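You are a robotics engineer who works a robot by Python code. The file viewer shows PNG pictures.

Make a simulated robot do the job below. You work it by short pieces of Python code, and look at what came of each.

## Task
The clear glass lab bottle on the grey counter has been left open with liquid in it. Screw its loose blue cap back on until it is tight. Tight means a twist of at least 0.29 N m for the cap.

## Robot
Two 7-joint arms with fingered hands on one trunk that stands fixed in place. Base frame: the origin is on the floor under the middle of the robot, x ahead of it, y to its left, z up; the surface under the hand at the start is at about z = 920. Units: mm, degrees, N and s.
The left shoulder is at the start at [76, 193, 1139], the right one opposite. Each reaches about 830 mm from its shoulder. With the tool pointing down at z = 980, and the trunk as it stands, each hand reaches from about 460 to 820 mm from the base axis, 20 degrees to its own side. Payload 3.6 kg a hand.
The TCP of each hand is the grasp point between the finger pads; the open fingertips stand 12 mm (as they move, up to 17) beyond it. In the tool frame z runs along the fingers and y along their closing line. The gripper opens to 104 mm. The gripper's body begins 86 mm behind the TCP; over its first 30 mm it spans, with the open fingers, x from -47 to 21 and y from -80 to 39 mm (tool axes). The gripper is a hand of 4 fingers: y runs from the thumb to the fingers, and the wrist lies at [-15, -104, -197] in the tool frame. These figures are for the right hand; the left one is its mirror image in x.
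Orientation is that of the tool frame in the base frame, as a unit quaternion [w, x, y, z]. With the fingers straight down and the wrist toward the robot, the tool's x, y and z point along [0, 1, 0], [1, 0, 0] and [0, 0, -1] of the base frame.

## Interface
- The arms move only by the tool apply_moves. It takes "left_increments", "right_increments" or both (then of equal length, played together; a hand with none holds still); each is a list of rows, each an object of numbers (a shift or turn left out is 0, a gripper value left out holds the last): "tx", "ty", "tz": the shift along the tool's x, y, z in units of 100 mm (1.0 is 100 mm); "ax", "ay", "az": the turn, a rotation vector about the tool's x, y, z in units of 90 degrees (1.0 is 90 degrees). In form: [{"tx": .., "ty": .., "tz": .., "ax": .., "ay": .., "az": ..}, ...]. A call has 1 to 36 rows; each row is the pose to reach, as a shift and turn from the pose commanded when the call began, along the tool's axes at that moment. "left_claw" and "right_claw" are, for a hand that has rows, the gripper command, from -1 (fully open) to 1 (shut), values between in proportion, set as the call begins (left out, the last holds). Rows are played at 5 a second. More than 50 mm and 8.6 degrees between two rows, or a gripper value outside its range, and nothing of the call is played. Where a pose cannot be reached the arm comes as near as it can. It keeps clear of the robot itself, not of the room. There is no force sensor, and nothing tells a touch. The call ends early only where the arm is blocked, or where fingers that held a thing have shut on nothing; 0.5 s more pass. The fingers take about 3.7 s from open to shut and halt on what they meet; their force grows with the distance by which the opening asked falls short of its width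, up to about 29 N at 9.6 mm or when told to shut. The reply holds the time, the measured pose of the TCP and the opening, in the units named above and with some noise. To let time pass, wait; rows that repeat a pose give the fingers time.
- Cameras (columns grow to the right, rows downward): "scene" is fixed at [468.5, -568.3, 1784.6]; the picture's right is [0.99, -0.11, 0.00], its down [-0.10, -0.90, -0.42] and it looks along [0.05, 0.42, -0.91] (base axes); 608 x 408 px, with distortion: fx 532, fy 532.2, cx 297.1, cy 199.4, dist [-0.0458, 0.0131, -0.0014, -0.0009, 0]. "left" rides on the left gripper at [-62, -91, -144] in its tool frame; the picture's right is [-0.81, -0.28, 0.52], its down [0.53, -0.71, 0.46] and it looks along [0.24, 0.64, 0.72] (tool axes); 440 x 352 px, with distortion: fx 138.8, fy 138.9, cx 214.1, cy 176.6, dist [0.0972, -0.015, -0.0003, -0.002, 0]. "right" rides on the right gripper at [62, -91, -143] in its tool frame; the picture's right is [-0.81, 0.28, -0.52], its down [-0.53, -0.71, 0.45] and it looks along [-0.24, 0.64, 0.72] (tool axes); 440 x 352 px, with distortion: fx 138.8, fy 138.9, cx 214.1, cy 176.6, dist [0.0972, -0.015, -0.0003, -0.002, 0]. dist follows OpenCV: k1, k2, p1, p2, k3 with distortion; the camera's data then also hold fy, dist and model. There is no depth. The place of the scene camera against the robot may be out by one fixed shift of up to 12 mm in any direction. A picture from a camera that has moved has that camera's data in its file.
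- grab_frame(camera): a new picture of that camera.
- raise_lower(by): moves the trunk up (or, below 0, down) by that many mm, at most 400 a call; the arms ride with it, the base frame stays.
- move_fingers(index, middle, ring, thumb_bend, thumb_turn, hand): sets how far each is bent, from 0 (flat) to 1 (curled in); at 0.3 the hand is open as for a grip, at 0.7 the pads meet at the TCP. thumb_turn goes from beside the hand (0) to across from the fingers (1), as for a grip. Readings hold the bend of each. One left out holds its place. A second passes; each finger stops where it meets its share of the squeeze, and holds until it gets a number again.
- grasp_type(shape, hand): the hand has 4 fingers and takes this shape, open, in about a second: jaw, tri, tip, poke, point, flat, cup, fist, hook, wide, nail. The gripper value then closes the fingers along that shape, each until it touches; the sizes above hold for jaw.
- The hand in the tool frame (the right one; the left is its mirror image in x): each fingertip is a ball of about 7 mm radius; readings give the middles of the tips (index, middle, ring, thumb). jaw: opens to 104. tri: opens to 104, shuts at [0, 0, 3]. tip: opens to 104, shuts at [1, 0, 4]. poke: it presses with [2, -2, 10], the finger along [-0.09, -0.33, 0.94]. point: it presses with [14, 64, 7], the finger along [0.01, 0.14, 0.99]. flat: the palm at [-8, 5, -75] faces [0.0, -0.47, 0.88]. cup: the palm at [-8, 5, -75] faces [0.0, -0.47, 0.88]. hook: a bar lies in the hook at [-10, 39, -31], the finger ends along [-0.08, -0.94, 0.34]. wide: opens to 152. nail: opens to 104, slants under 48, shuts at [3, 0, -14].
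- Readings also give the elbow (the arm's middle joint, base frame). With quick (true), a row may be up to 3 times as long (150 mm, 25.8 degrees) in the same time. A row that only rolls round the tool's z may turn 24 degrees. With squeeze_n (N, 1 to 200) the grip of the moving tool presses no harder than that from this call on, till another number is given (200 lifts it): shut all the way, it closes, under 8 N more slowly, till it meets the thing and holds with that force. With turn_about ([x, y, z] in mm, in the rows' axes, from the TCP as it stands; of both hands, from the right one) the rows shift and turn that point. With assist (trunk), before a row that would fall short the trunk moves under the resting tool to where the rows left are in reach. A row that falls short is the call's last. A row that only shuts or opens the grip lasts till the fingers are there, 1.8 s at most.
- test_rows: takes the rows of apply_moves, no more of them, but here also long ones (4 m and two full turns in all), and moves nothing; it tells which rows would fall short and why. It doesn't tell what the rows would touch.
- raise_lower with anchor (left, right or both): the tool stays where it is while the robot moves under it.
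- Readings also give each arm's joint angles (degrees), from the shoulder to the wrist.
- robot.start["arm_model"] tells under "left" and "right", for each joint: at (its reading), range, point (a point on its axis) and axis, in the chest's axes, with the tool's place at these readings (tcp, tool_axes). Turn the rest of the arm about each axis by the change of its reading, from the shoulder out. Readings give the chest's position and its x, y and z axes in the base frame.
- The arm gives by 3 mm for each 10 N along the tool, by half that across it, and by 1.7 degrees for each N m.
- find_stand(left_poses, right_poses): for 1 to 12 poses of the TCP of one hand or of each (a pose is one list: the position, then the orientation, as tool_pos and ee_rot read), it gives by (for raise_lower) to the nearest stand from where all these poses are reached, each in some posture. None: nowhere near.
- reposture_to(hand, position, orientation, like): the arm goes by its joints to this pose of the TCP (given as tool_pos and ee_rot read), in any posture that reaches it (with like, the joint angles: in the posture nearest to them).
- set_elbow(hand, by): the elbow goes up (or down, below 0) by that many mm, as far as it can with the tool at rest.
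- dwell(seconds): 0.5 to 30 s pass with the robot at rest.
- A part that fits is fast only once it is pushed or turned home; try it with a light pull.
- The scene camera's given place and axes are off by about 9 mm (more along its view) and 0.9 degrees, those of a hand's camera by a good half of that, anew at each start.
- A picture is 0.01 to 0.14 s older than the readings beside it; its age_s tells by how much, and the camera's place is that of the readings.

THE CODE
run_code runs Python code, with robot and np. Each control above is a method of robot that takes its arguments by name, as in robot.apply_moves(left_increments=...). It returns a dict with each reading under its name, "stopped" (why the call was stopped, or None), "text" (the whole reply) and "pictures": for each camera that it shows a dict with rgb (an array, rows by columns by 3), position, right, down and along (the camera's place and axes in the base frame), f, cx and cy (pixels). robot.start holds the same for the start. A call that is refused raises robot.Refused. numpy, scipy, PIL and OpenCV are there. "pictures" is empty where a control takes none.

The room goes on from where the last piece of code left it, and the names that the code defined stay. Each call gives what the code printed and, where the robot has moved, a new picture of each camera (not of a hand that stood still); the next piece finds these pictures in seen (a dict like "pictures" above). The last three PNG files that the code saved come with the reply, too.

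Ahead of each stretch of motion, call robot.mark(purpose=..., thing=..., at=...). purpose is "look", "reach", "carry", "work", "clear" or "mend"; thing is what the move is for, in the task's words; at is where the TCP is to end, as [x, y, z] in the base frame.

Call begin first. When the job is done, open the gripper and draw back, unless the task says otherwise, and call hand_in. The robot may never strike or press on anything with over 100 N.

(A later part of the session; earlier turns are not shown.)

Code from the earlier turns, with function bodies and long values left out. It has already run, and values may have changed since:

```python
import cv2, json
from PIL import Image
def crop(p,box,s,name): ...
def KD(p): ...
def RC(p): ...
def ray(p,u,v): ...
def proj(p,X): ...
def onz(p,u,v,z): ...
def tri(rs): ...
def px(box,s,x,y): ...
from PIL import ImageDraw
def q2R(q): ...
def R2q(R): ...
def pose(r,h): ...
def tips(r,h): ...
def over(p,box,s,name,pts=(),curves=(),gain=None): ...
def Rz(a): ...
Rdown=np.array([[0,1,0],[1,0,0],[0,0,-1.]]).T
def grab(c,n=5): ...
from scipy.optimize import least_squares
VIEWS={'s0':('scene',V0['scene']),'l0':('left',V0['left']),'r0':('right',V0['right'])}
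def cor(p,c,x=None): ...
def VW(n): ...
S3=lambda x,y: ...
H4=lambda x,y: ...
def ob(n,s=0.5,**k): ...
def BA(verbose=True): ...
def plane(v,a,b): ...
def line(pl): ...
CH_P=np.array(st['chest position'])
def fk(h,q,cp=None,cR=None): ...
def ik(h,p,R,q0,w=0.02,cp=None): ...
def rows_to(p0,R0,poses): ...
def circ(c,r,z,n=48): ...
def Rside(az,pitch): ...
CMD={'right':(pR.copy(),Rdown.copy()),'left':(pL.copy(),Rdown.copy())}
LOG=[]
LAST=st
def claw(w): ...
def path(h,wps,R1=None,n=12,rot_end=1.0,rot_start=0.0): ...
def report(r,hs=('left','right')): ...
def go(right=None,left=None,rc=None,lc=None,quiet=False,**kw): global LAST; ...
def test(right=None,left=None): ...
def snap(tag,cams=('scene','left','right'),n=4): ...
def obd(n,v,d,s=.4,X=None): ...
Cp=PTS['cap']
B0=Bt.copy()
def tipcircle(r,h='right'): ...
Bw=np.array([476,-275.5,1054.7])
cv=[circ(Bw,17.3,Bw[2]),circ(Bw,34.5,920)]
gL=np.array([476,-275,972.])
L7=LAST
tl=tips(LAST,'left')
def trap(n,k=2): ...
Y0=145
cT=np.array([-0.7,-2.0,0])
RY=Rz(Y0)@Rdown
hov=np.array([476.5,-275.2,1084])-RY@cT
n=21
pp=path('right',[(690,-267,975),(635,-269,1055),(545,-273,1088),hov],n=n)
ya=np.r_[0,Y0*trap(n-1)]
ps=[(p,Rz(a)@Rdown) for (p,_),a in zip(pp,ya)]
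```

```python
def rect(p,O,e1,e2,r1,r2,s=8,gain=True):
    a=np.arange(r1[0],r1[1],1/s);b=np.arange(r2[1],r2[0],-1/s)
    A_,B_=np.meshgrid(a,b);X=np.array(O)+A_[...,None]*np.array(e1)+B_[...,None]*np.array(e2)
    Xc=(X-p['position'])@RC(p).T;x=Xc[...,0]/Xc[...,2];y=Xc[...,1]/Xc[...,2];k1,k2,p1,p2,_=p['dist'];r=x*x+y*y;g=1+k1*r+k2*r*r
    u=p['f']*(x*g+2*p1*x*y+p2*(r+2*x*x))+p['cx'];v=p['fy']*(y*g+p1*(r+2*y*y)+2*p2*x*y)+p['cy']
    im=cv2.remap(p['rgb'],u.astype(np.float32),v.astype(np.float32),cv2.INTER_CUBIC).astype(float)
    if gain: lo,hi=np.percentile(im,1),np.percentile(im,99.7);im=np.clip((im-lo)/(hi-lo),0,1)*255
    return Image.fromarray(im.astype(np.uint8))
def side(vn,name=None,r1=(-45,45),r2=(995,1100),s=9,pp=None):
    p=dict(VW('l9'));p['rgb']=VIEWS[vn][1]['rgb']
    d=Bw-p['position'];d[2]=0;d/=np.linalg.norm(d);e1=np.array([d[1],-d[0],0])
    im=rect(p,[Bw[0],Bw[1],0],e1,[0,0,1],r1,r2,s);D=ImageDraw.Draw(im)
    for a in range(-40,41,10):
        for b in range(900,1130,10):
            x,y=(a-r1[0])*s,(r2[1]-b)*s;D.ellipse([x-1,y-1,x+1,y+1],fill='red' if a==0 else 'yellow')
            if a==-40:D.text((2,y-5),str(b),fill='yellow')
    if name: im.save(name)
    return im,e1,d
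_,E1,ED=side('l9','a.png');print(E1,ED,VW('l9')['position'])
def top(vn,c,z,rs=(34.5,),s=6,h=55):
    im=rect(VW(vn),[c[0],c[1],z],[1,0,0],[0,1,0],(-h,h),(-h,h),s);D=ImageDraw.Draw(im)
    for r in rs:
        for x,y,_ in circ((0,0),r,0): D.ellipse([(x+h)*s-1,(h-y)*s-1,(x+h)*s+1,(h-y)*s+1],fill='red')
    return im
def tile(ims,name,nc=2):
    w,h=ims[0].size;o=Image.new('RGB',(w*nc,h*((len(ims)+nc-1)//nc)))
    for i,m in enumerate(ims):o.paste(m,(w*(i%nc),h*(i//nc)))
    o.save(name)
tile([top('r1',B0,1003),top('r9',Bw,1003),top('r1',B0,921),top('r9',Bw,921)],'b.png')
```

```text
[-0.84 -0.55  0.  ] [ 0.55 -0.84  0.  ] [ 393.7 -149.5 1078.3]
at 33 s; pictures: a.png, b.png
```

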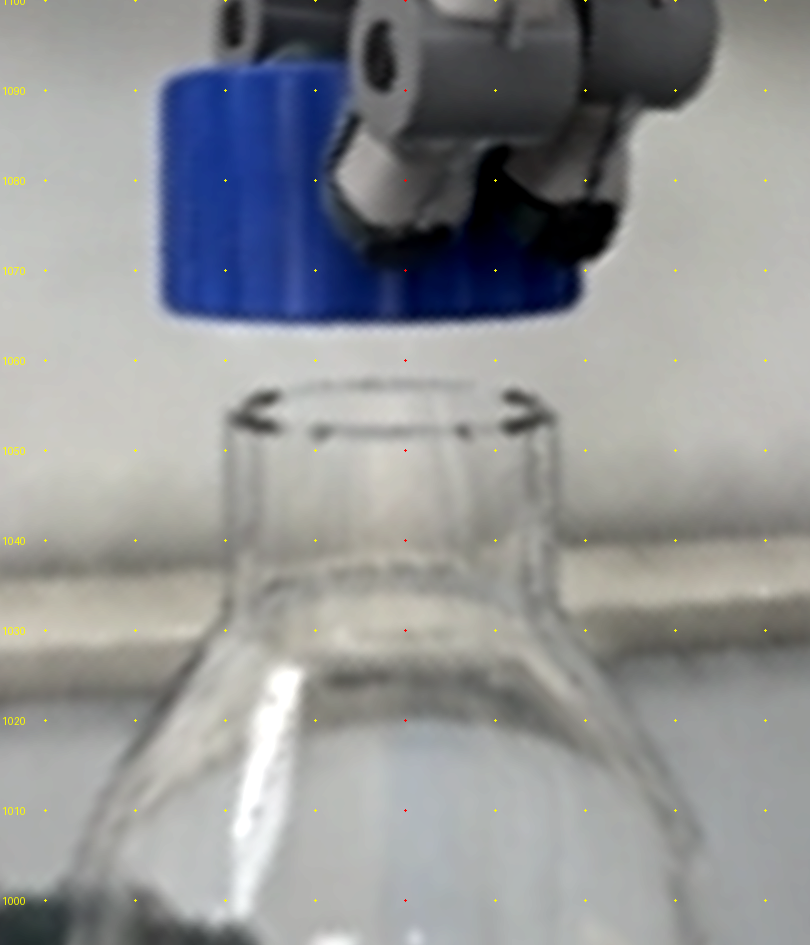

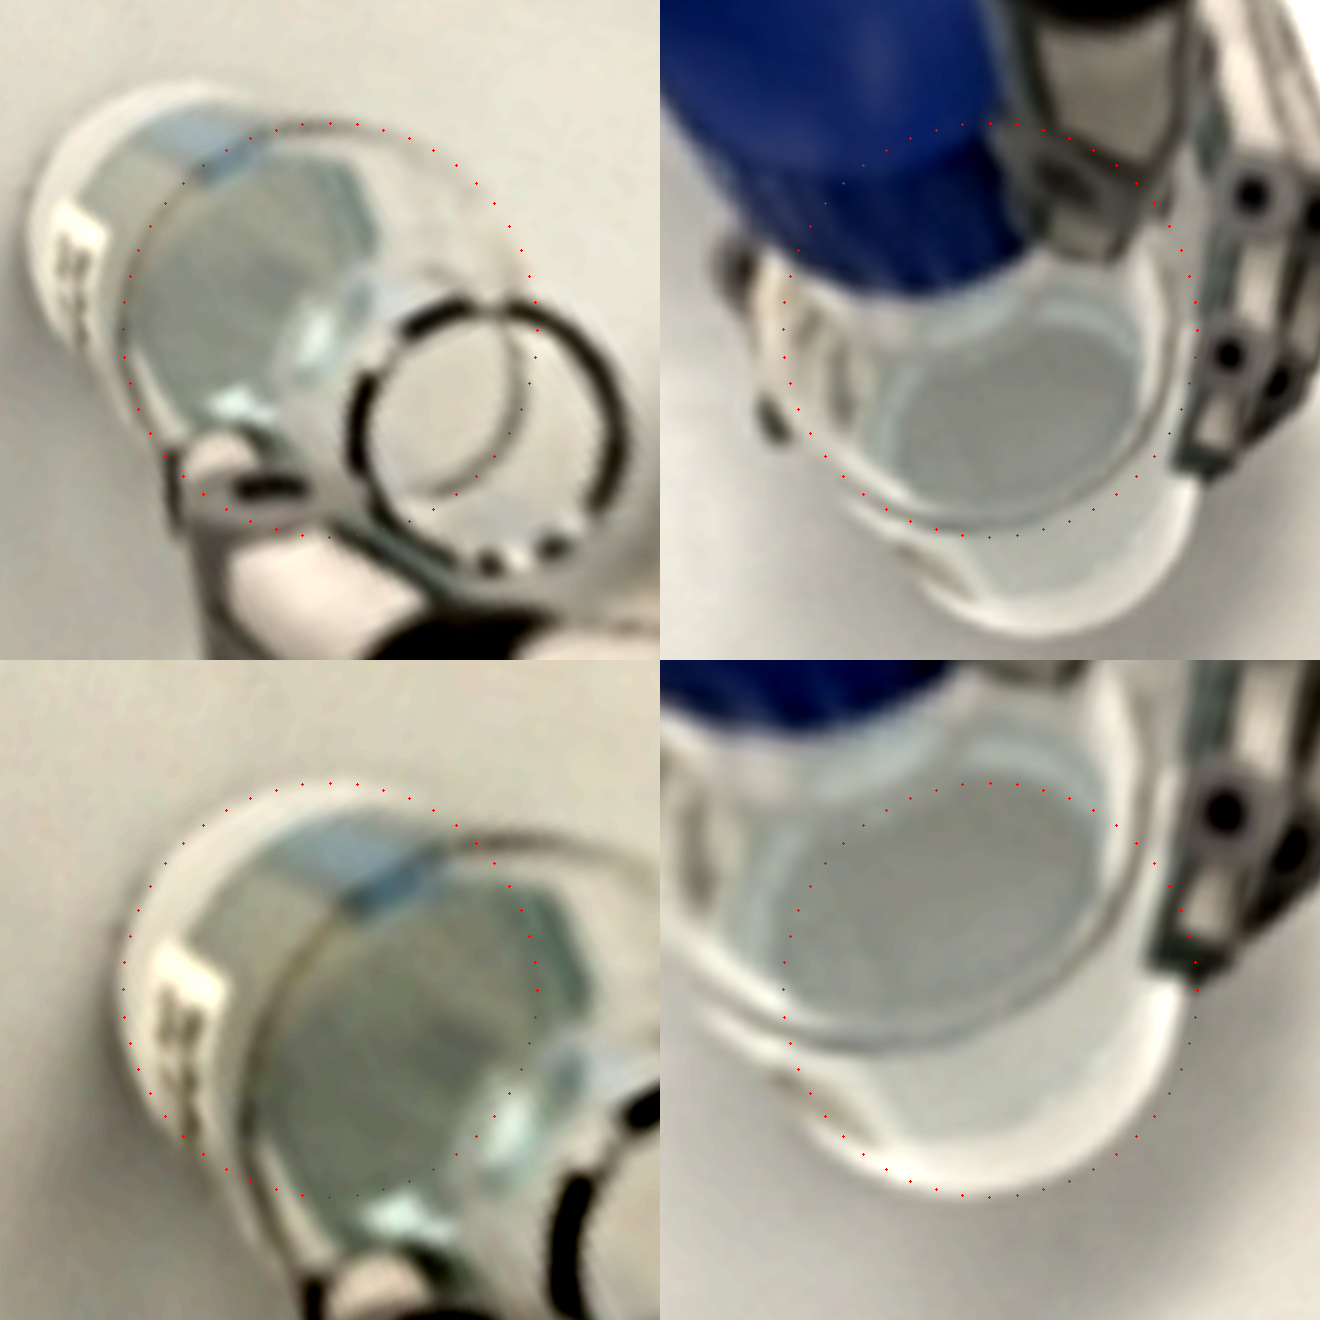

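```python
cT=np.array([-1.2,-3.6,0])
p0=CMD['right'][0]+[-2.7,0.5,0]
robot.mark(purpose='carry',thing='blue cap',at=[float(p0[0]),float(p0[1]),1055])
ps=[(CMD['right'][0]+[-1.3,.25,-1.5],RY),(p0+[0,0,-4],RY),(p0+[0,0,-7],RY),(p0+[0,0,-10],RY),(p0+[0,0,-13],RY),(p0+[0,0,-15.5],RY)]
go(right=ps)
snap('10',('left','right'))
side('l10','a.png')
def rcrop(vn): return over(VW(vn),(170,165,240,245),8,None,gain=.8)
tile([rcrop('r9'),rcrop('r10')],'b.png')
```

```text
right [ 471.6 -275.2 1072.9] dp [-0.16 -1.07  4.4 ] drot [0.05 0.15 0.03] open 37.2 
   tips [[7.3, 21.9, 4.4], [-7.8, 22.3, 3.0], [-24.5, -3.6, -65.8], [0.2, -31.4, 3.0]] bend [0.59, 0.58, 1.0, 0.55, 1.0] 
   q [-33.1, 133.5, 69.0, 70.4, 140.6, -113.9, -115.1] elbow [287.6, -400.0, 1233.8]
stopped None clock 34.4 chest [57.9, -0.1, 1148.8]
at 34 s; pictures: scene, right, a.png, b.png
```

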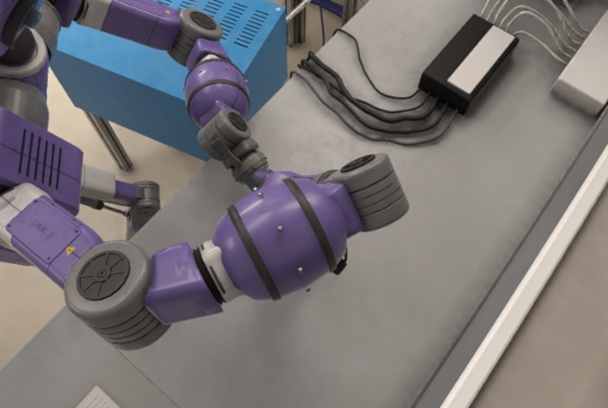

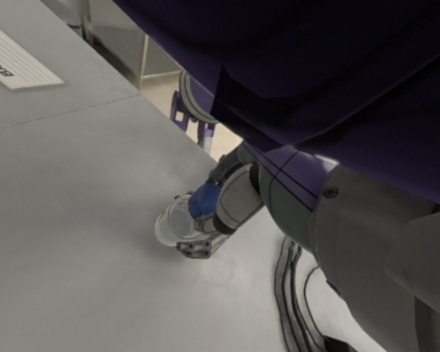

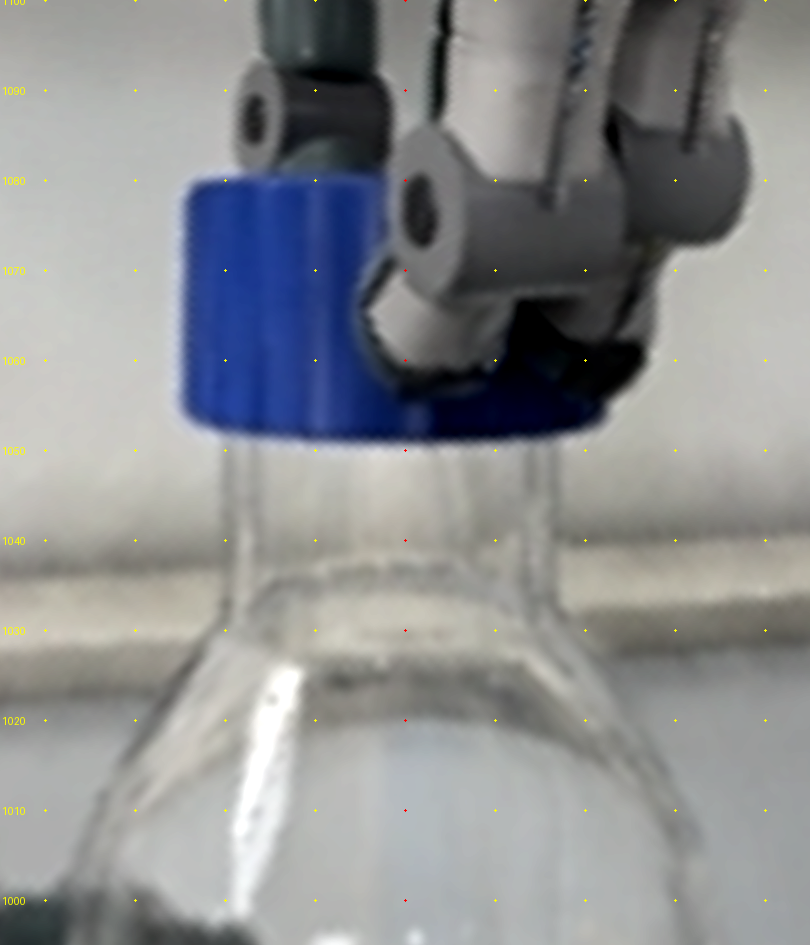

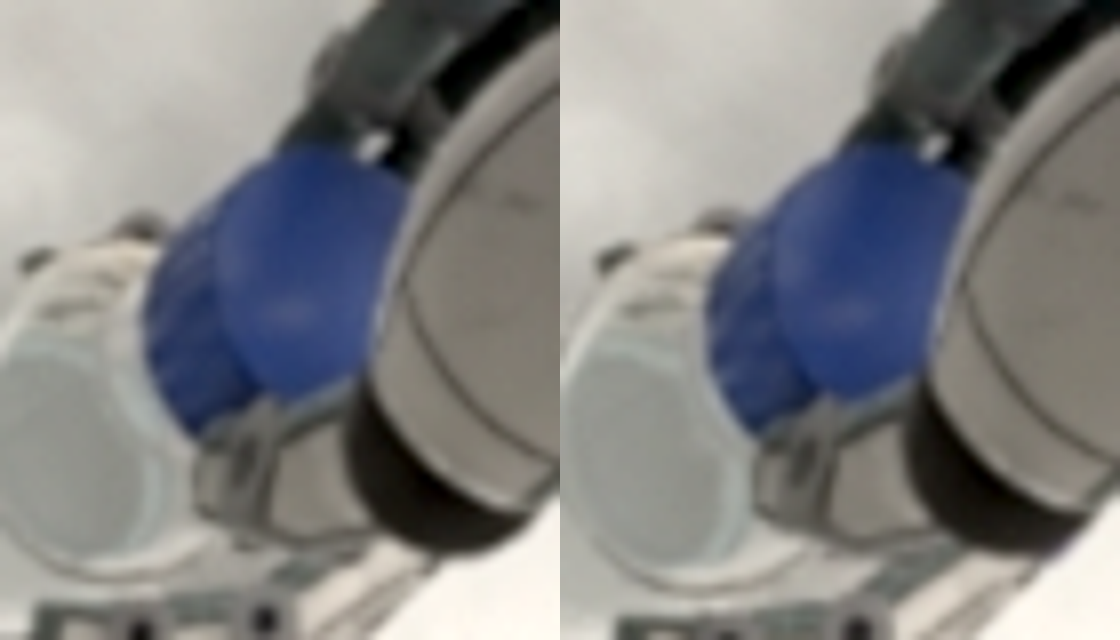

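```python
from scipy.ndimage import map_coordinates, gaussian_filter1d
def fitcirc(vn,c,z,r0,azs,mode,rfix=None,w=5,ch=None):
    p=VW(vn);a=p['rgb'].astype(float);g=a.mean(2) if ch is None else a@np.array(ch)
    c=np.array(c[:2],float)
    for it in range(3):
        pts=[]
        for az in np.radians(azs):
            rr=np.arange(r0-w,r0+w,.1);X=np.c_[c[0]+rr*np.cos(az),c[1]+rr*np.sin(az),np.full(len(rr),z)];uv=proj(p,X)
            f=map_coordinates(g,[uv[:,1],uv[:,0]],order=3)
            if mode=='dark': s=gaussian_filter1d(f,5,order=2,mode='nearest')
            elif mode=='up': s=gaussian_filter1d(f,4,order=1,mode='nearest')
            else: s=-gaussian_filter1d(f,4,order=1,mode='nearest')
            s[:12]=-9;s[-12:]=-9;pts.append(X[np.argmax(s),:2])
        pts=np.array(pts)
        s=least_squares(lambda x:np.linalg.norm(pts-x[:2],axis=1)-(rfix or x[2]),np.r_[c,r0],loss='soft_l1',f_scale=.3);c=s.x[:2]
    return c,(rfix or s.x[2]),np.median(abs(s.fun))
print('r1 rim',fitcirc('r1',B0,1054.7,17.3,np.arange(0,360,8),'dark'),B0)
print('r1 ring free',fitcirc('r1',B0,1003,34,np.arange(70,200,4),'dark'))
print('r1 ring',fitcirc('r1',B0,1003,34,np.arange(70,200,4),'dark',34))
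print('r1 base',fitcirc('r1',B0,921,35,np.arange(85,200,4),'down',35))
Bm=[472.4,-273.9]
for vn in ('r9','r10'):
    print(vn,'ring free',fitcirc(vn,Bm,1003,34,np.arange(-140,10,4),'dark'))
    print(vn,'ring',fitcirc(vn,Bm,1003,34,np.arange(-140,10,4),'dark',34))
    print(vn,'base',fitcirc(vn,Bm,921,35,np.arange(-130,-10,4),'down',35))
print('cap r10',fitcirc('r10',Bm,1054.7,23,np.arange(-150,-30,4),'up',23,ch=[1,0,0]),fitcirc('r10',Bm,1054.7,23,np.arange(-150,-30,4),'up',None,ch=[1,0,0]))
print('cap top r10',fitcirc('r10',Bm,1079,23,np.arange(135,195,4),'up',23,ch=[1,0,-1]))
print('cap r4 bottom',fitcirc('r4',Cp,919.5,23,np.arange(70,200,4),'up',23,ch=[1,0,0]),'top',fitcirc('r4',Cp,943.8,23,np.arange(-70,50,4),'up',23,ch=[1,0,0]))
print('scene cap top',fitcirc('s0',Cp,944,23,np.arange(-30,140,4),'up',None,ch=[1,0,0]),'scene rim',fitcirc('s0',B0,1054.7,17.3,np.arange(0,360,8),'dark'))
tile([top('r10',Bm,1054.7,(23,18.4)),top('r10',Bm,1003),top('r10',Bm,921),top('r10',Bm,1079,(23,))],'b.png')
```

```text
r1 rim (array([ 521.62, -461.51]), np.float64(16.779586581421988), np.float64(0.2507144343406509)) [ 522.03 -460.84 1054.71]
r1 ring free (array([ 521.48, -461.03]), np.float64(34.036638244549856), np.float64(0.20092965879126012))
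r1 ring (array([ 521.47, -461.  ]), 34, np.float64(0.20375590190619164))
r1 base (array([ 522.08, -461.23]), 35, np.float64(0.19296312495386303))
r9 ring free (array([ 473.15, -275.11]), np.float64(33.30170008482405), np.float64(0.1815434595161669))
r9 ring (array([ 472.79, -274.33]), 34, np.float64(0.24931447022917652))
r9 base (array([ 472.23, -274.56]), 35, np.float64(0.20912239545679867))
r10 ring free (array([ 472.74, -274.88]), np.float64(33.16670099890511), np.float64(0.11115016567705993))
r10 ring (array([ 472.35, -273.95]), 34, np.float64(0.20612060654834607))
r10 base (array([ 471.93, -274.12]), 35, np.float64(0.10536968351008014))
cap r10 (array([ 473.32, -275.87]), 23, np.float64(0.15004339811667222)) (array([ 473.2 , -275.03]), np.float64(23.772768828453543), np.float64(0.11486492796931991))
cap top r10 (array([ 472.9, -275.7]), 23, np.float64(0.18465168771563256))
cap r4 bottom (array([ 693.48, -266.89]), 23, np.float64(0.18737693505042685)) top (array([ 693.98, -267.36]), 23, np.float64(0.1020723059966695))
scene cap top (array([ 693.01, -267.84]), np.float64(23.517111032394443), np.float64(0.15440265237895545)) scene rim (array([ 521.26, -460.99]), np.float64(16.97540110922418), np.float64(0.0615181257835431))
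at 34 s; pictures: b.png
```

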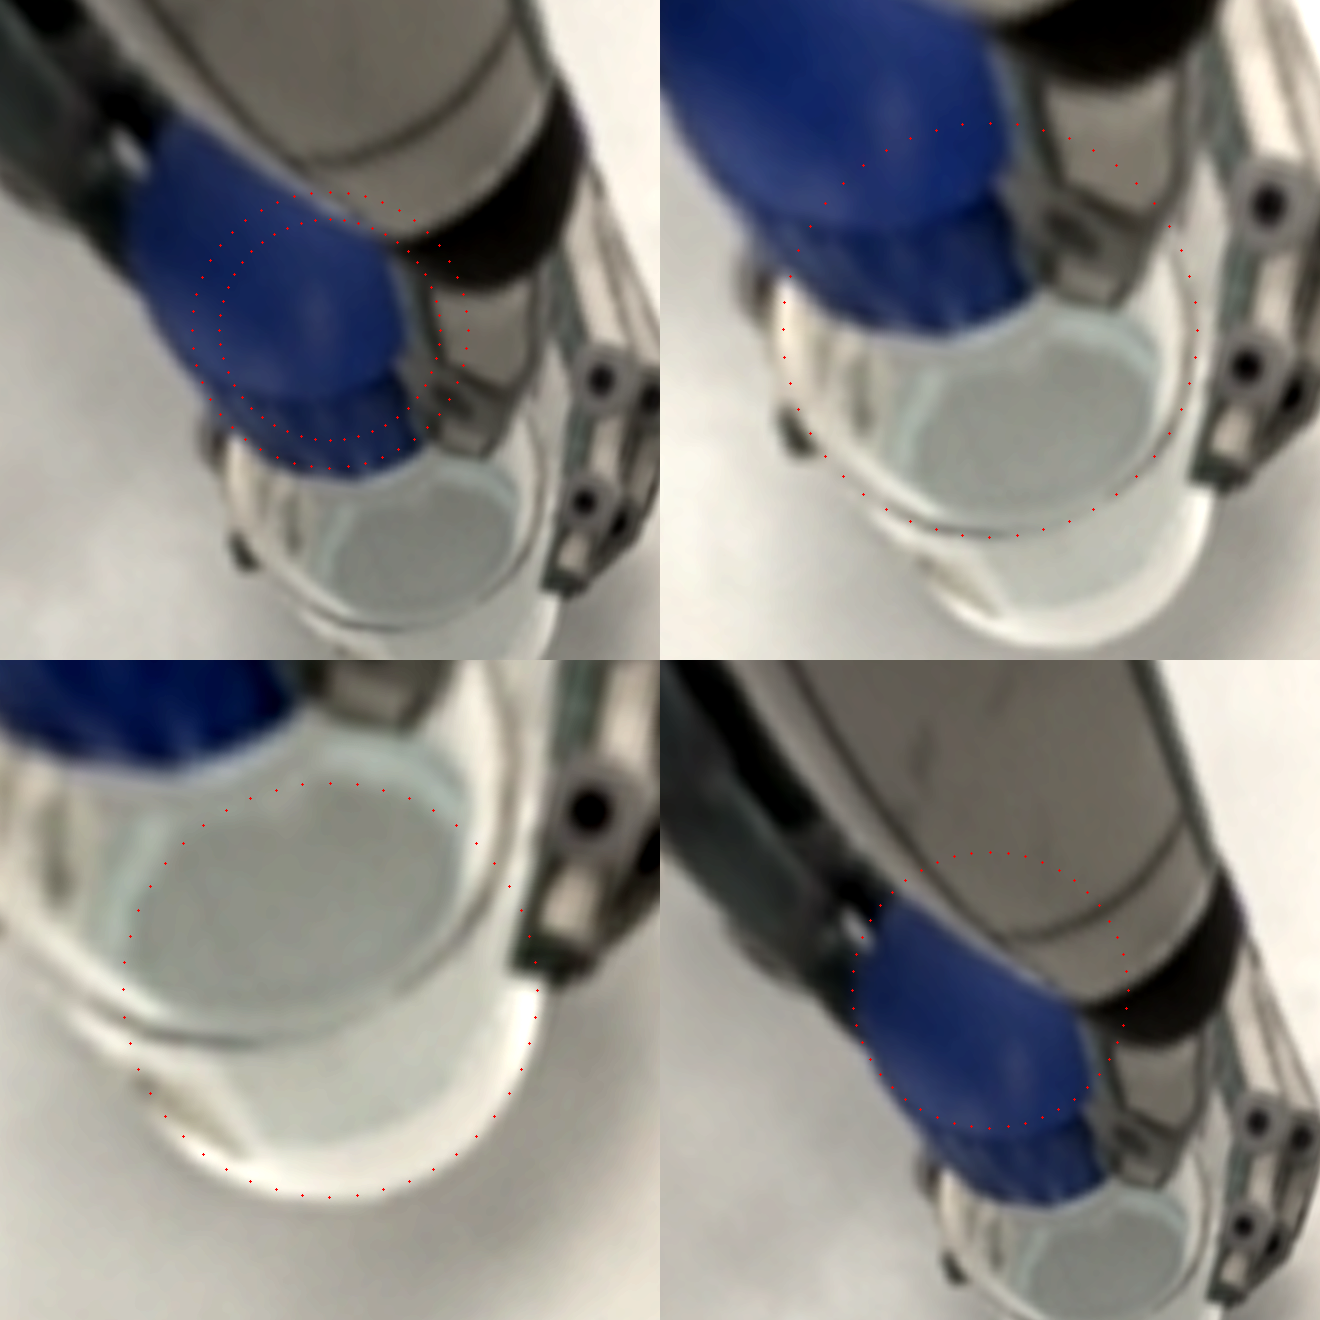

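```python
def fkr(r,h): 
    return fk(h,np.array(r[h+'_joint angles']),np.array(r['chest position']),np.array(r['chest axes']).T)
for r in LOG: print(r['clock'],np.array(r['right_tool_pos']),fkr(r,'right')[0]-r['right_tool_pos'],fk('right',np.array(r['right_joint angles']))[0],np.array(r['chest position'])-CH_P,r['left_tool_pos'])
def sidearr(vn,r1,r2,s=10):
    p=dict(VW('l9'));p['rgb']=VIEWS[vn][1]['rgb'].astype(np.float32)
    a=np.arange(r1[0],r1[1],1/s);b=np.arange(r2[0],r2[1],1/s);A_,B_=np.meshgrid(a,b)
    X=np.array([Bw[0],Bw[1],0])+A_[...,None]*E1+B_[...,None]*np.array([0,0,1]);uv=proj(p,X.reshape(-1,3)).reshape(A_.shape+(2,))
    return a,b,np.stack([map_coordinates(p['rgb'][...,k],[uv[...,1],uv[...,0]],order=3) for k in range(3)],-1)
def capedges(vn,z0,z1):
    a,b,im=sidearr(vn,(-35,32),(z0,z1));f=im[...,0].mean(0);d=gaussian_filter1d(f,4,order=1)
    l=a[np.argmin(d[:200])];r=a[450+np.argmax(d[450:])];return l,r,(l+r)/2,r-l
print(capedges('l9',1067.5,1069),capedges('l9',1070,1088)[0],capedges('l10',1055,1055.6),capedges('l10',1058,1077)[0])
def neck(vn,z0=1040,z1=1049):
    a,b,im=sidearr(vn,(-30,30),(z0,z1));f=im.mean(2).mean(0);d=gaussian_filter1d(f,4,order=2)
    from scipy.signal import find_peaks
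    i,_=find_peaks(d,height=d.max()*.3);return a[i]
print(neck('l9'),neck('l10'))
p=VW('l9')
print(fitcirc('l9',Bw,1054.3,16.9,np.r_[np.arange(10,60,4),np.arange(190,240,4)],'dark',16.9))
def shift(va,vb,box):
    A=VIEWS[va][1]['rgb'].astype(np.float32).mean(2);B=VIEWS[vb][1]['rgb'].astype(np.float32).mean(2)
    M=np.array([[1,0,box[0]],[0,1,box[1]]],np.float32)
    try: cc,M=cv2.findTransformECC(A[box[1]:box[3],box[0]:box[2]].copy(),B,M,cv2.MOTION_TRANSLATION,(3,100,1e-6),None,1)
    except Exception as e: return None
    return (M[:,2]-box[:2]).round(2).tolist(),round(cc,3)
print('bg',shift('l9','l10',(310,235,380,320)),shift('l9','l10',(2,10,45,75)),'bottle',shift('l9','l10',(215,160,262,215)))
```

```text
3.8 [ 520.4 -457.4 1092.5] [-1.19  0.36 -0.15] [ 519.41 -456.87 1092.31] [0. 0. 0.] [411.9, -79.6, 1224.0]
5.2 [ 521.  -460.3 1048.3] [-0.78  0.85 -0.68] [ 520.35 -459.29 1047.63] [0.1 0.  0. ] [412.0, -79.6, 1224.0]
7.5 [ 521.1 -460.2 1048.4] [-0.81  0.48 -0.73] [ 520.42 -459.66 1047.64] [0.1 0.1 0. ] [412.0, -79.6, 1224.0]
11.4 [ 477.  -275.4 1048.2] [-1.09 -0.54  0.41] [ 474.63 -274.68 1047.47] [ 1.3 -1.1  0.7] [412.0, -79.7, 1224.0]
12.8 [ 475.3 -276.4 1047.3] [0.64 0.53 0.26] [ 474.76 -274.73 1046.39] [ 1.2 -1.   0.7] [411.9, -79.7, 1224.0]
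16.3 [ 693.5 -267.2  977.7] [0.13 0.42 0.19] [ 692.75 -265.9   978.35] [ 1.  -0.7 -0.5] [412.0, -79.8, 1224.0]
17.6 [ 694.4 -268.7  937.3] [0.59 0.72 0.1 ] [ 694.11 -267.16  937.83] [ 1.  -0.6 -0.5] [412.0, -79.7, 1224.0]
19.9 [ 694.4 -268.6  937.7] [ 0.49  0.62 -0.3 ] [ 694.11 -267.16  937.83] [ 0.9 -0.6 -0.5] [411.9, -79.6, 1224.0]
24.4 [ 695.1 -268.   939.1] [ 0.15  0.08 -0.78] [ 694.43 -267.1   938.41] [ 0.9 -0.6 -0.3] [482.0, -209.5, 993.7]
26.1 [ 695.1 -268.   939.1] [-0.18  0.71 -1.18] [ 694.09 -266.46  938.18] [ 0.9 -0.6 -0.4] [476.2, -273.6, 971.3]
28.2 [ 695.  -268.   939.1] [-0.08  0.71 -1.18] [ 694.09 -266.46  938.18] [ 0.9 -0.6 -0.4] [475.8, -274.0, 971.1]
32.8 [ 474.3 -274.2 1084.7] [ 0.99 -0.72  0.3 ] [ 474.45 -274.17 1086.01] [ 1.  -0.6 -0.9] [476.2, -273.9, 971.2]
34.4 [ 471.6 -275.2 1072.9] [-0.19  0.62 -1.09] [ 471.   -273.95 1072.49] [ 0.5 -0.5 -0.8] [476.1, -273.7, 971.2]
(np.float64(-27.099999999999888), np.float64(19.600000000000776), np.float64(-3.749999999999556), np.float64(46.700000000000664)) -27.19999999999989 (np.float64(-24.799999999999855), np.float64(22.500000000000817), np.float64(-1.149999999999519), np.float64(47.30000000000067)) -24.599999999999852
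[-19.6 -16.5   8.   13.8  16.7] [-19.7 -16.6  13.6  16.6]
(array([ 478.36, -276.43]), 16.9, np.float64(0.5888426617190721))
bg ([0.01, -0.03], 0.998) ([0.25, 0.04], 0.999) bottle ([-0.04, -0.06], 0.994)
at 34 s; pictures: none, as the robot has not moved
```

```python
p0=CMD['right'][0].copy();d=np.array([-0.6,1.9,0])
ps=[(p0+.2*d+[0,0,3],RY),(p0+.7*d+[0,0,4],RY),(p0+d+[0,0,3.6],RY),(p0+d+[0,0,2],RY),(p0+d+[0,0,0],RY)]
go(right=ps)
snap('11',('left','right'))
side('l11','a.png')
print(fitcirc('r11',Bm,1003,34,np.arange(-140,10,4),'dark',34),fitcirc('r11',Bm,LAST['right_tool_pos'][2]-18.2,23.5,np.arange(-150,-30,4),'up',23.5,ch=[1,0,0]))
```

```text
right [ 471.2 -272.4 1069.2] dp [ 0.04 -0.17  0.7 ] drot [-0.05  0.1   0.03] open 36.7 
   tips [[7.3, 22.7, 4.1], [-8.5, 23.8, 4.7], [-24.5, -3.6, -65.8], [0.2, -31.4, 3.0]] bend [0.58, 0.58, 1.0, 0.55, 1.0] 
   q [-33.2, 133.5, 68.9, 71.2, 140.6, -113.1, -114.6] elbow [288.8, -398.0, 1233.4]
stopped None clock 35.8 chest [58.3, -0.3, 1148.8]
(array([ 472.91, -273.74]), 34, np.float64(0.20401067614373503)) (array([ 473.25, -272.27]), 23.5, np.float64(0.19785085323512952))
at 36 s; pictures: scene, right, a.png
```

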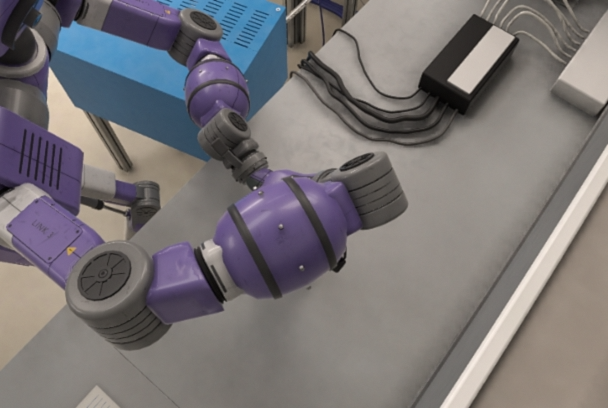

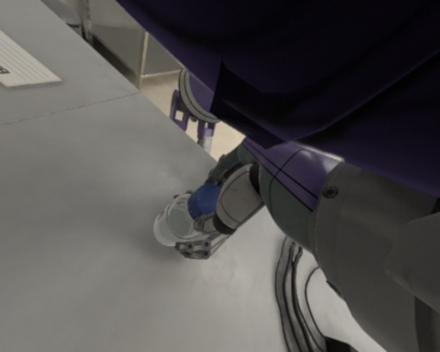

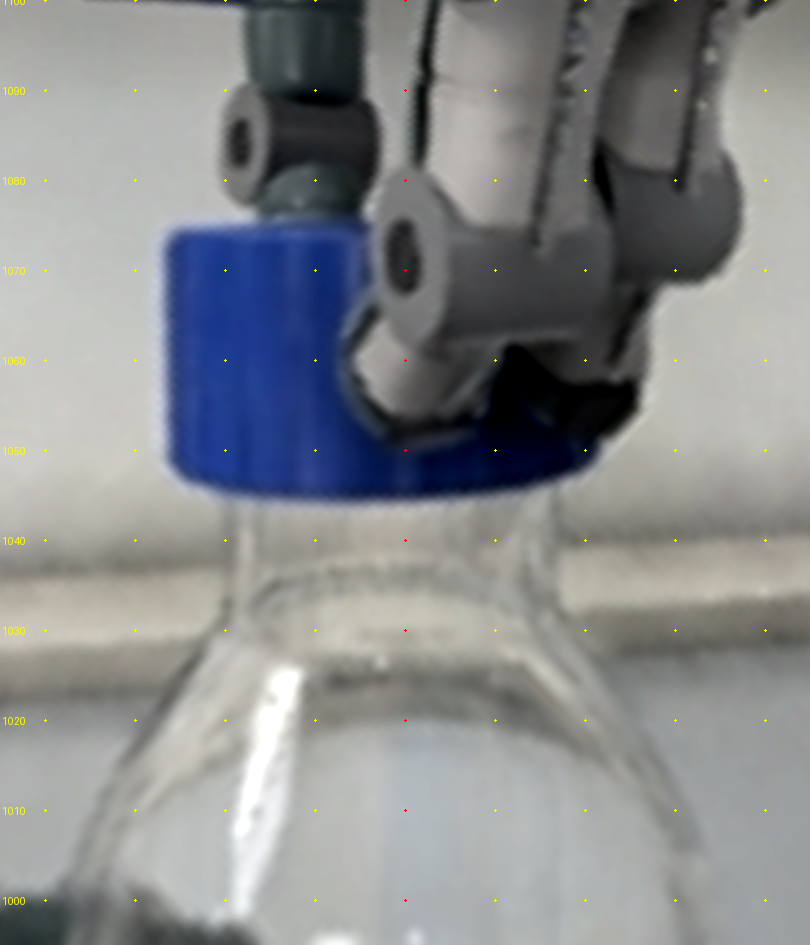

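```python
p0=CMD['right'][0].copy()
go(right=path('right',[p0+[-.5,-.4,-12]],n=5))
snap('12',('left','right'))
side('l12','a.png')
def captop(vn,a0=-20,a1=-10):
    a,b,im=sidearr(vn,(a0,a1),(1045,1090));f=(im[...,2]-im[...,0]).mean(1);return round(b[np.argmin(gaussian_filter1d(f,4,order=1))],1)
print([captop(v) for v in ('l10','l11','l12')])
```

```text
right [ 471.3 -271.7 1058.2] dp [0.64 0.93 1.7 ] drot [0.   0.   0.03] open 37.5 
   tips [[9.6, 21.4, 4.5], [-8.2, 22.3, 2.7], [-24.5, -3.6, -65.8], [0.2, -31.1, 3.5]] bend [0.59, 0.58, 1.0, 0.55, 1.0] 
   q [-34.0, 132.7, 68.5, 72.4, 139.9, -111.7, -115.1] elbow [286.9, -402.9, 1232.2]
stopped None clock 37.3 chest [58.3, -0.1, 1148.8]
[np.float64(1080.5), np.float64(1075.0), np.float64(1065.6)]
at 37 s; pictures: scene, right, a.png
```

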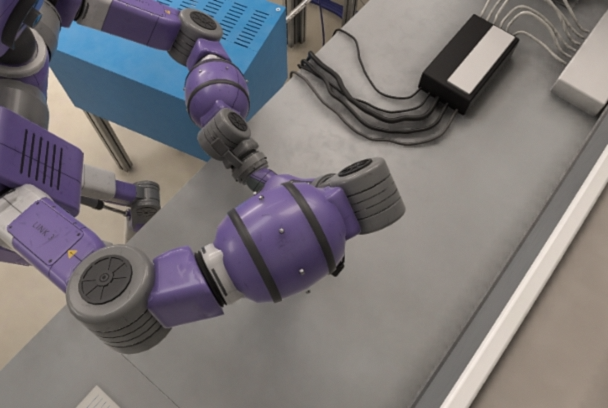

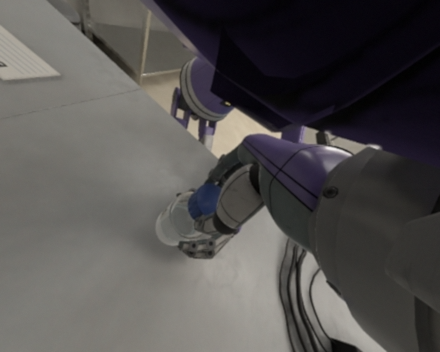

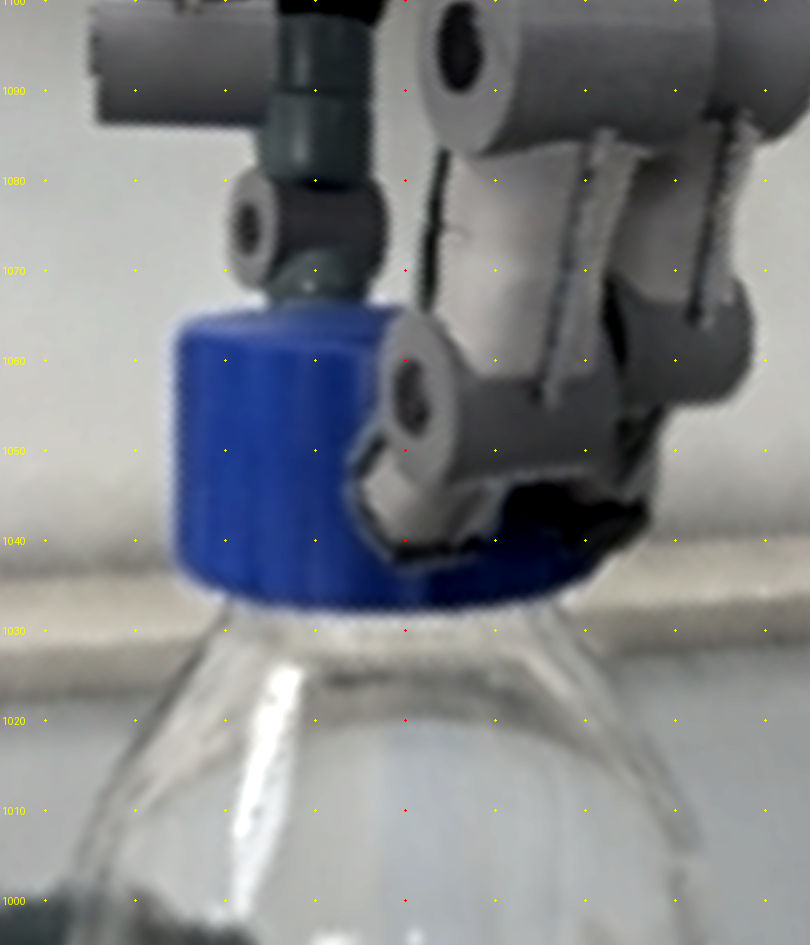

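```python
p0=CMD['right'][0].copy()
go(right=path('right',[p0+[0,0,-2.5]],n=2))
snap('13',('left','right'))
side('l13','a.png')
print([captop(v) for v in ('l12','l13')])
print('bg',shift('l9','l13',(310,235,380,320)),shift('l9','l13',(2,10,45,75)),'bottle',shift('l9','l13',(215,170,252,215)))
```

```text
right [ 471.2 -272.3 1056.9] dp [0.54 0.33 2.9 ] drot [ 0.05 -0.1   0.03] open 37.1 
   tips [[9.6, 21.4, 4.5], [-8.9, 22.5, 3.1], [-24.5, -3.6, -65.8], [0.2, -31.1, 3.5]] bend [0.59, 0.58, 1.0, 0.55, 1.0] 
   q [-34.1, 132.6, 68.5, 72.5, 139.9, -111.6, -115.3] elbow [289.5, -403.8, 1232.1]
stopped None clock 38.0 chest [58.2, 0.1, 1148.8]
[np.float64(1065.6), np.float64(1065.7)]
bg ([-0.02, -0.03], 0.997) ([0.57, 0.2], 0.997) bottle ([-0.26, 0.22], 0.944)
at 38 s; pictures: scene, a.png
```

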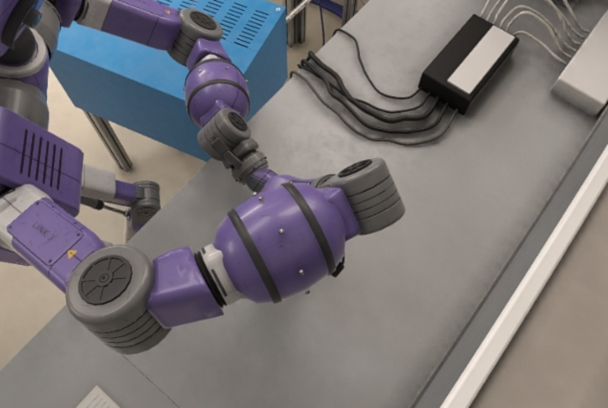

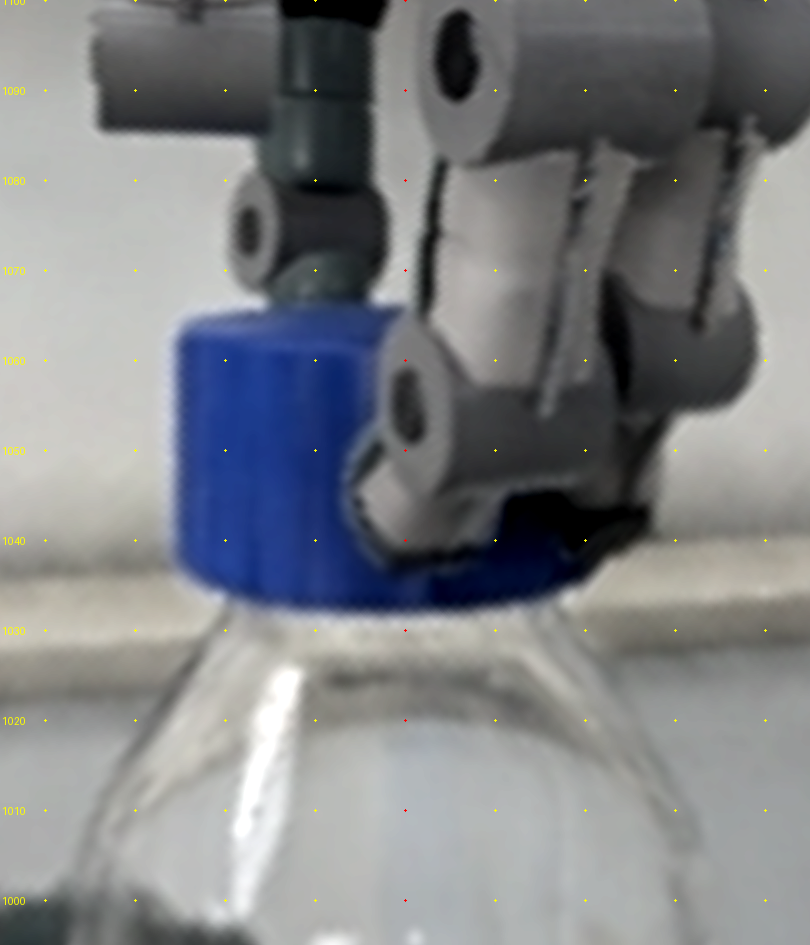

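```python
YAW=145.
AX=CMD['right'][0]+RY@cT;print(AX)
def turn(y1,A1,n=None,k=1):
    n=n or int(np.ceil(abs(y1-YAW)/8.4))+k
    out=[]
    for s in trap(n,k):
        R=Rz(YAW+(y1-YAW)*s)@Rdown;out.append((AX+(np.array(A1)-AX)*s-R@cT,R))
    return out
A1=AX+[-.3,-.5,-1.3];ps=turn(10,A1)
if test(right=ps):
    robot.mark(purpose='work',thing='blue cap',at=ps[-1][0].tolist())
    r=go(right=ps);YAW=10.;AX=A1
def check(tag,ref='l13'):
    snap(tag,('left','right'));report(LAST,['left'])
    print('captop',captop('l'+tag),captop('l'+tag,7,17),'bg',shift(ref,'l'+tag,(310,235,380,320)),shift(ref,'l'+tag,(2,10,45,75)),'label',shift(ref,'l'+tag,(224,200,245,220)))
    side('l'+tag,'a.png',r1=(-55,55),r2=(950,1090),s=7)
check('14')
tile([rcrop('r13'),rcrop('r14')],'b.png')
```

```text
[ 474.3  -273.71 1054.  ]
every row is in reach
right [ 477.  -271.5 1057.1] dp [-0.33  0.9   4.4 ] drot [ 0.12 -0.4   0.39] open 37.1 
   tips [[8.4, 21.9, 4.2], [-7.2, 23.6, 4.0], [-24.5, -3.6, -65.8], [-0.7, -32.3, 3.4]] bend [0.58, 0.57, 1.0, 0.55, 1.0] 
   q [-3.1, 106.5, 49.0, 122.4, 87.3, -63.8, 38.1] elbow [146.6, -485.7, 1222.0]
stopped None clock 41.8 chest [58.1, -0.1, 1148.8]
left [ 475.9 -273.7  971.2] dp [-0.1  1.3 -0.8] drot [ 0.01  0.02 -0.06] open 55.1 
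   tips [[-8.0, 36.3, 3.6], [7.8, 38.1, 4.7], [24.8, -3.7, -65.7], [0.1, -39.6, 3.5]] bend [0.47, 0.46, 1.0, 0.53, 0.99] 
   q [83.5, 6.7, -72.6, 101.0, 14.1, -41.9, 118.4] elbow [332.9, 202.5, 959.4]
stopped None clock 41.8 chest [58.1, -0.1, 1148.8]
captop 1064.4 1064.5 bg ([-0.21, -0.43], 0.979) ([-0.86, 0.02], 0.998) label ([0.13, -0.17], 0.936)
at 42 s; pictures: scene, right, a.png, b.png
```

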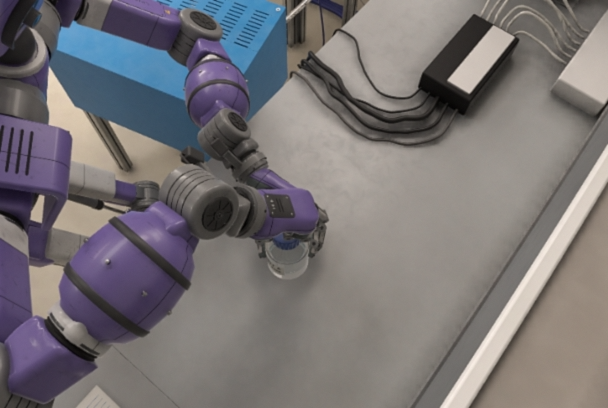

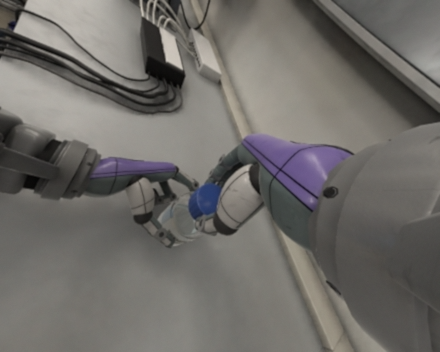

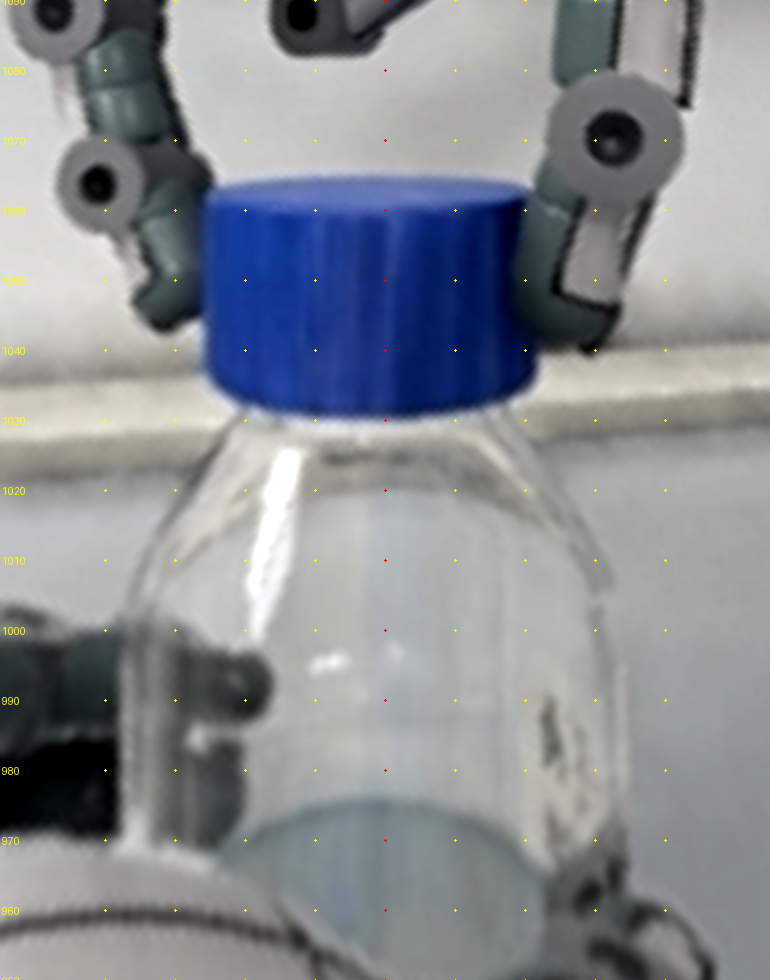

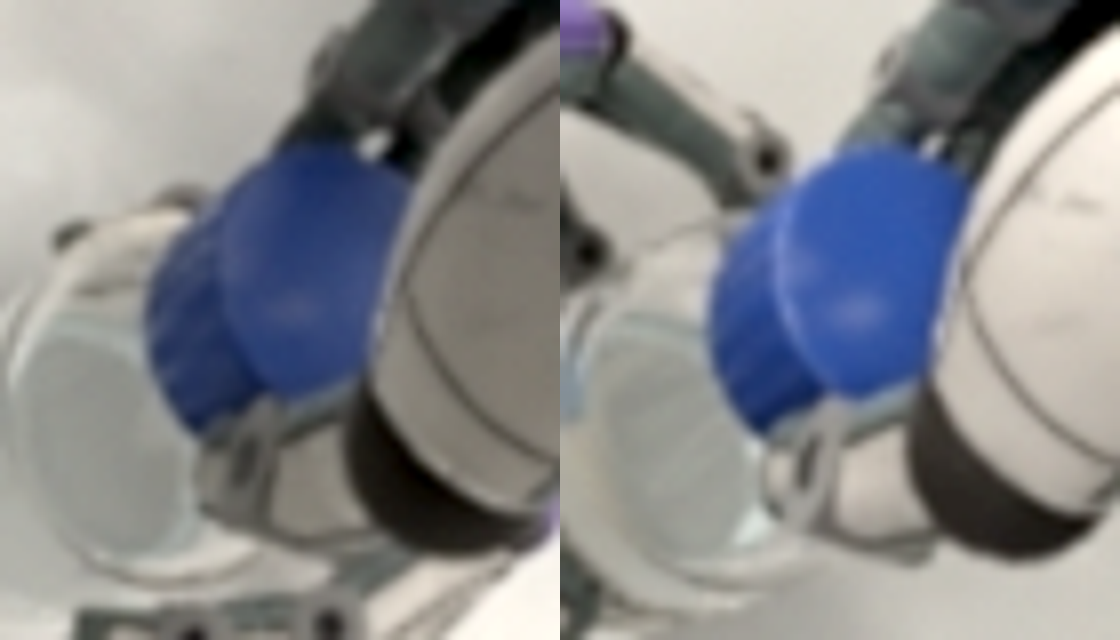

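```python
for y1 in (-130,-120,-110,-100):
    A1=AX+[0,0.5,-.3];ps=turn(y1,A1)
    if test(right=ps): break
y1+=5;ps=turn(y1,A1);print(y1)
if test(right=ps):
    robot.mark(purpose='work',thing='blue cap',at=ps[-1][0].tolist())
    r=go(right=ps);YAW=float(y1);AX=A1
    check('15')
    tile([rcrop('r14'),rcrop('r15')],'b.png')
```

```text
every row is in reach
-125
every row is in reach
right [ 472.8 -278.1 1054.6] dp [-0.12 -0.75  2.2 ] drot [0.   0.   0.09] open 37.0 
   tips [[8.4, 21.9, 4.2], [-7.8, 23.1, 3.9], [-24.5, -3.6, -65.8], [-0.6, -30.6, 3.2]] bend [0.58, 0.58, 1.0, 0.55, 1.0] 
   q [-16.4, 147.1, 45.1, 92.0, 116.3, -110.2, 164.1] elbow [286.9, -346.3, 1314.9]
stopped None clock 45.9 chest [58.3, 0.0, 1149.1]
left [ 475.7 -273.9  971.2] dp [-0.3  1.1 -0.8] drot [-0.13 -0.11  0.04] open 55.0 
   tips [[-9.1, 36.5, 4.1], [7.8, 38.1, 4.7], [24.8, -3.7, -65.7], [-1.6, -40.0, 3.4]] bend [0.47, 0.46, 1.0, 0.53, 0.99] 
   q [83.4, 6.6, -72.6, 101.0, 13.9, -41.8, 118.4] elbow [332.0, 201.3, 956.5]
stopped None clock 45.9 chest [58.3, 0.0, 1149.1]
captop 1059.4 1063.1 bg ([-0.19, -0.42], 0.971) ([-1.26, -0.1], 0.997) label ([0.15, 0.17], 0.965)
at 46 s; pictures: scene, right, a.png, b.png
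```

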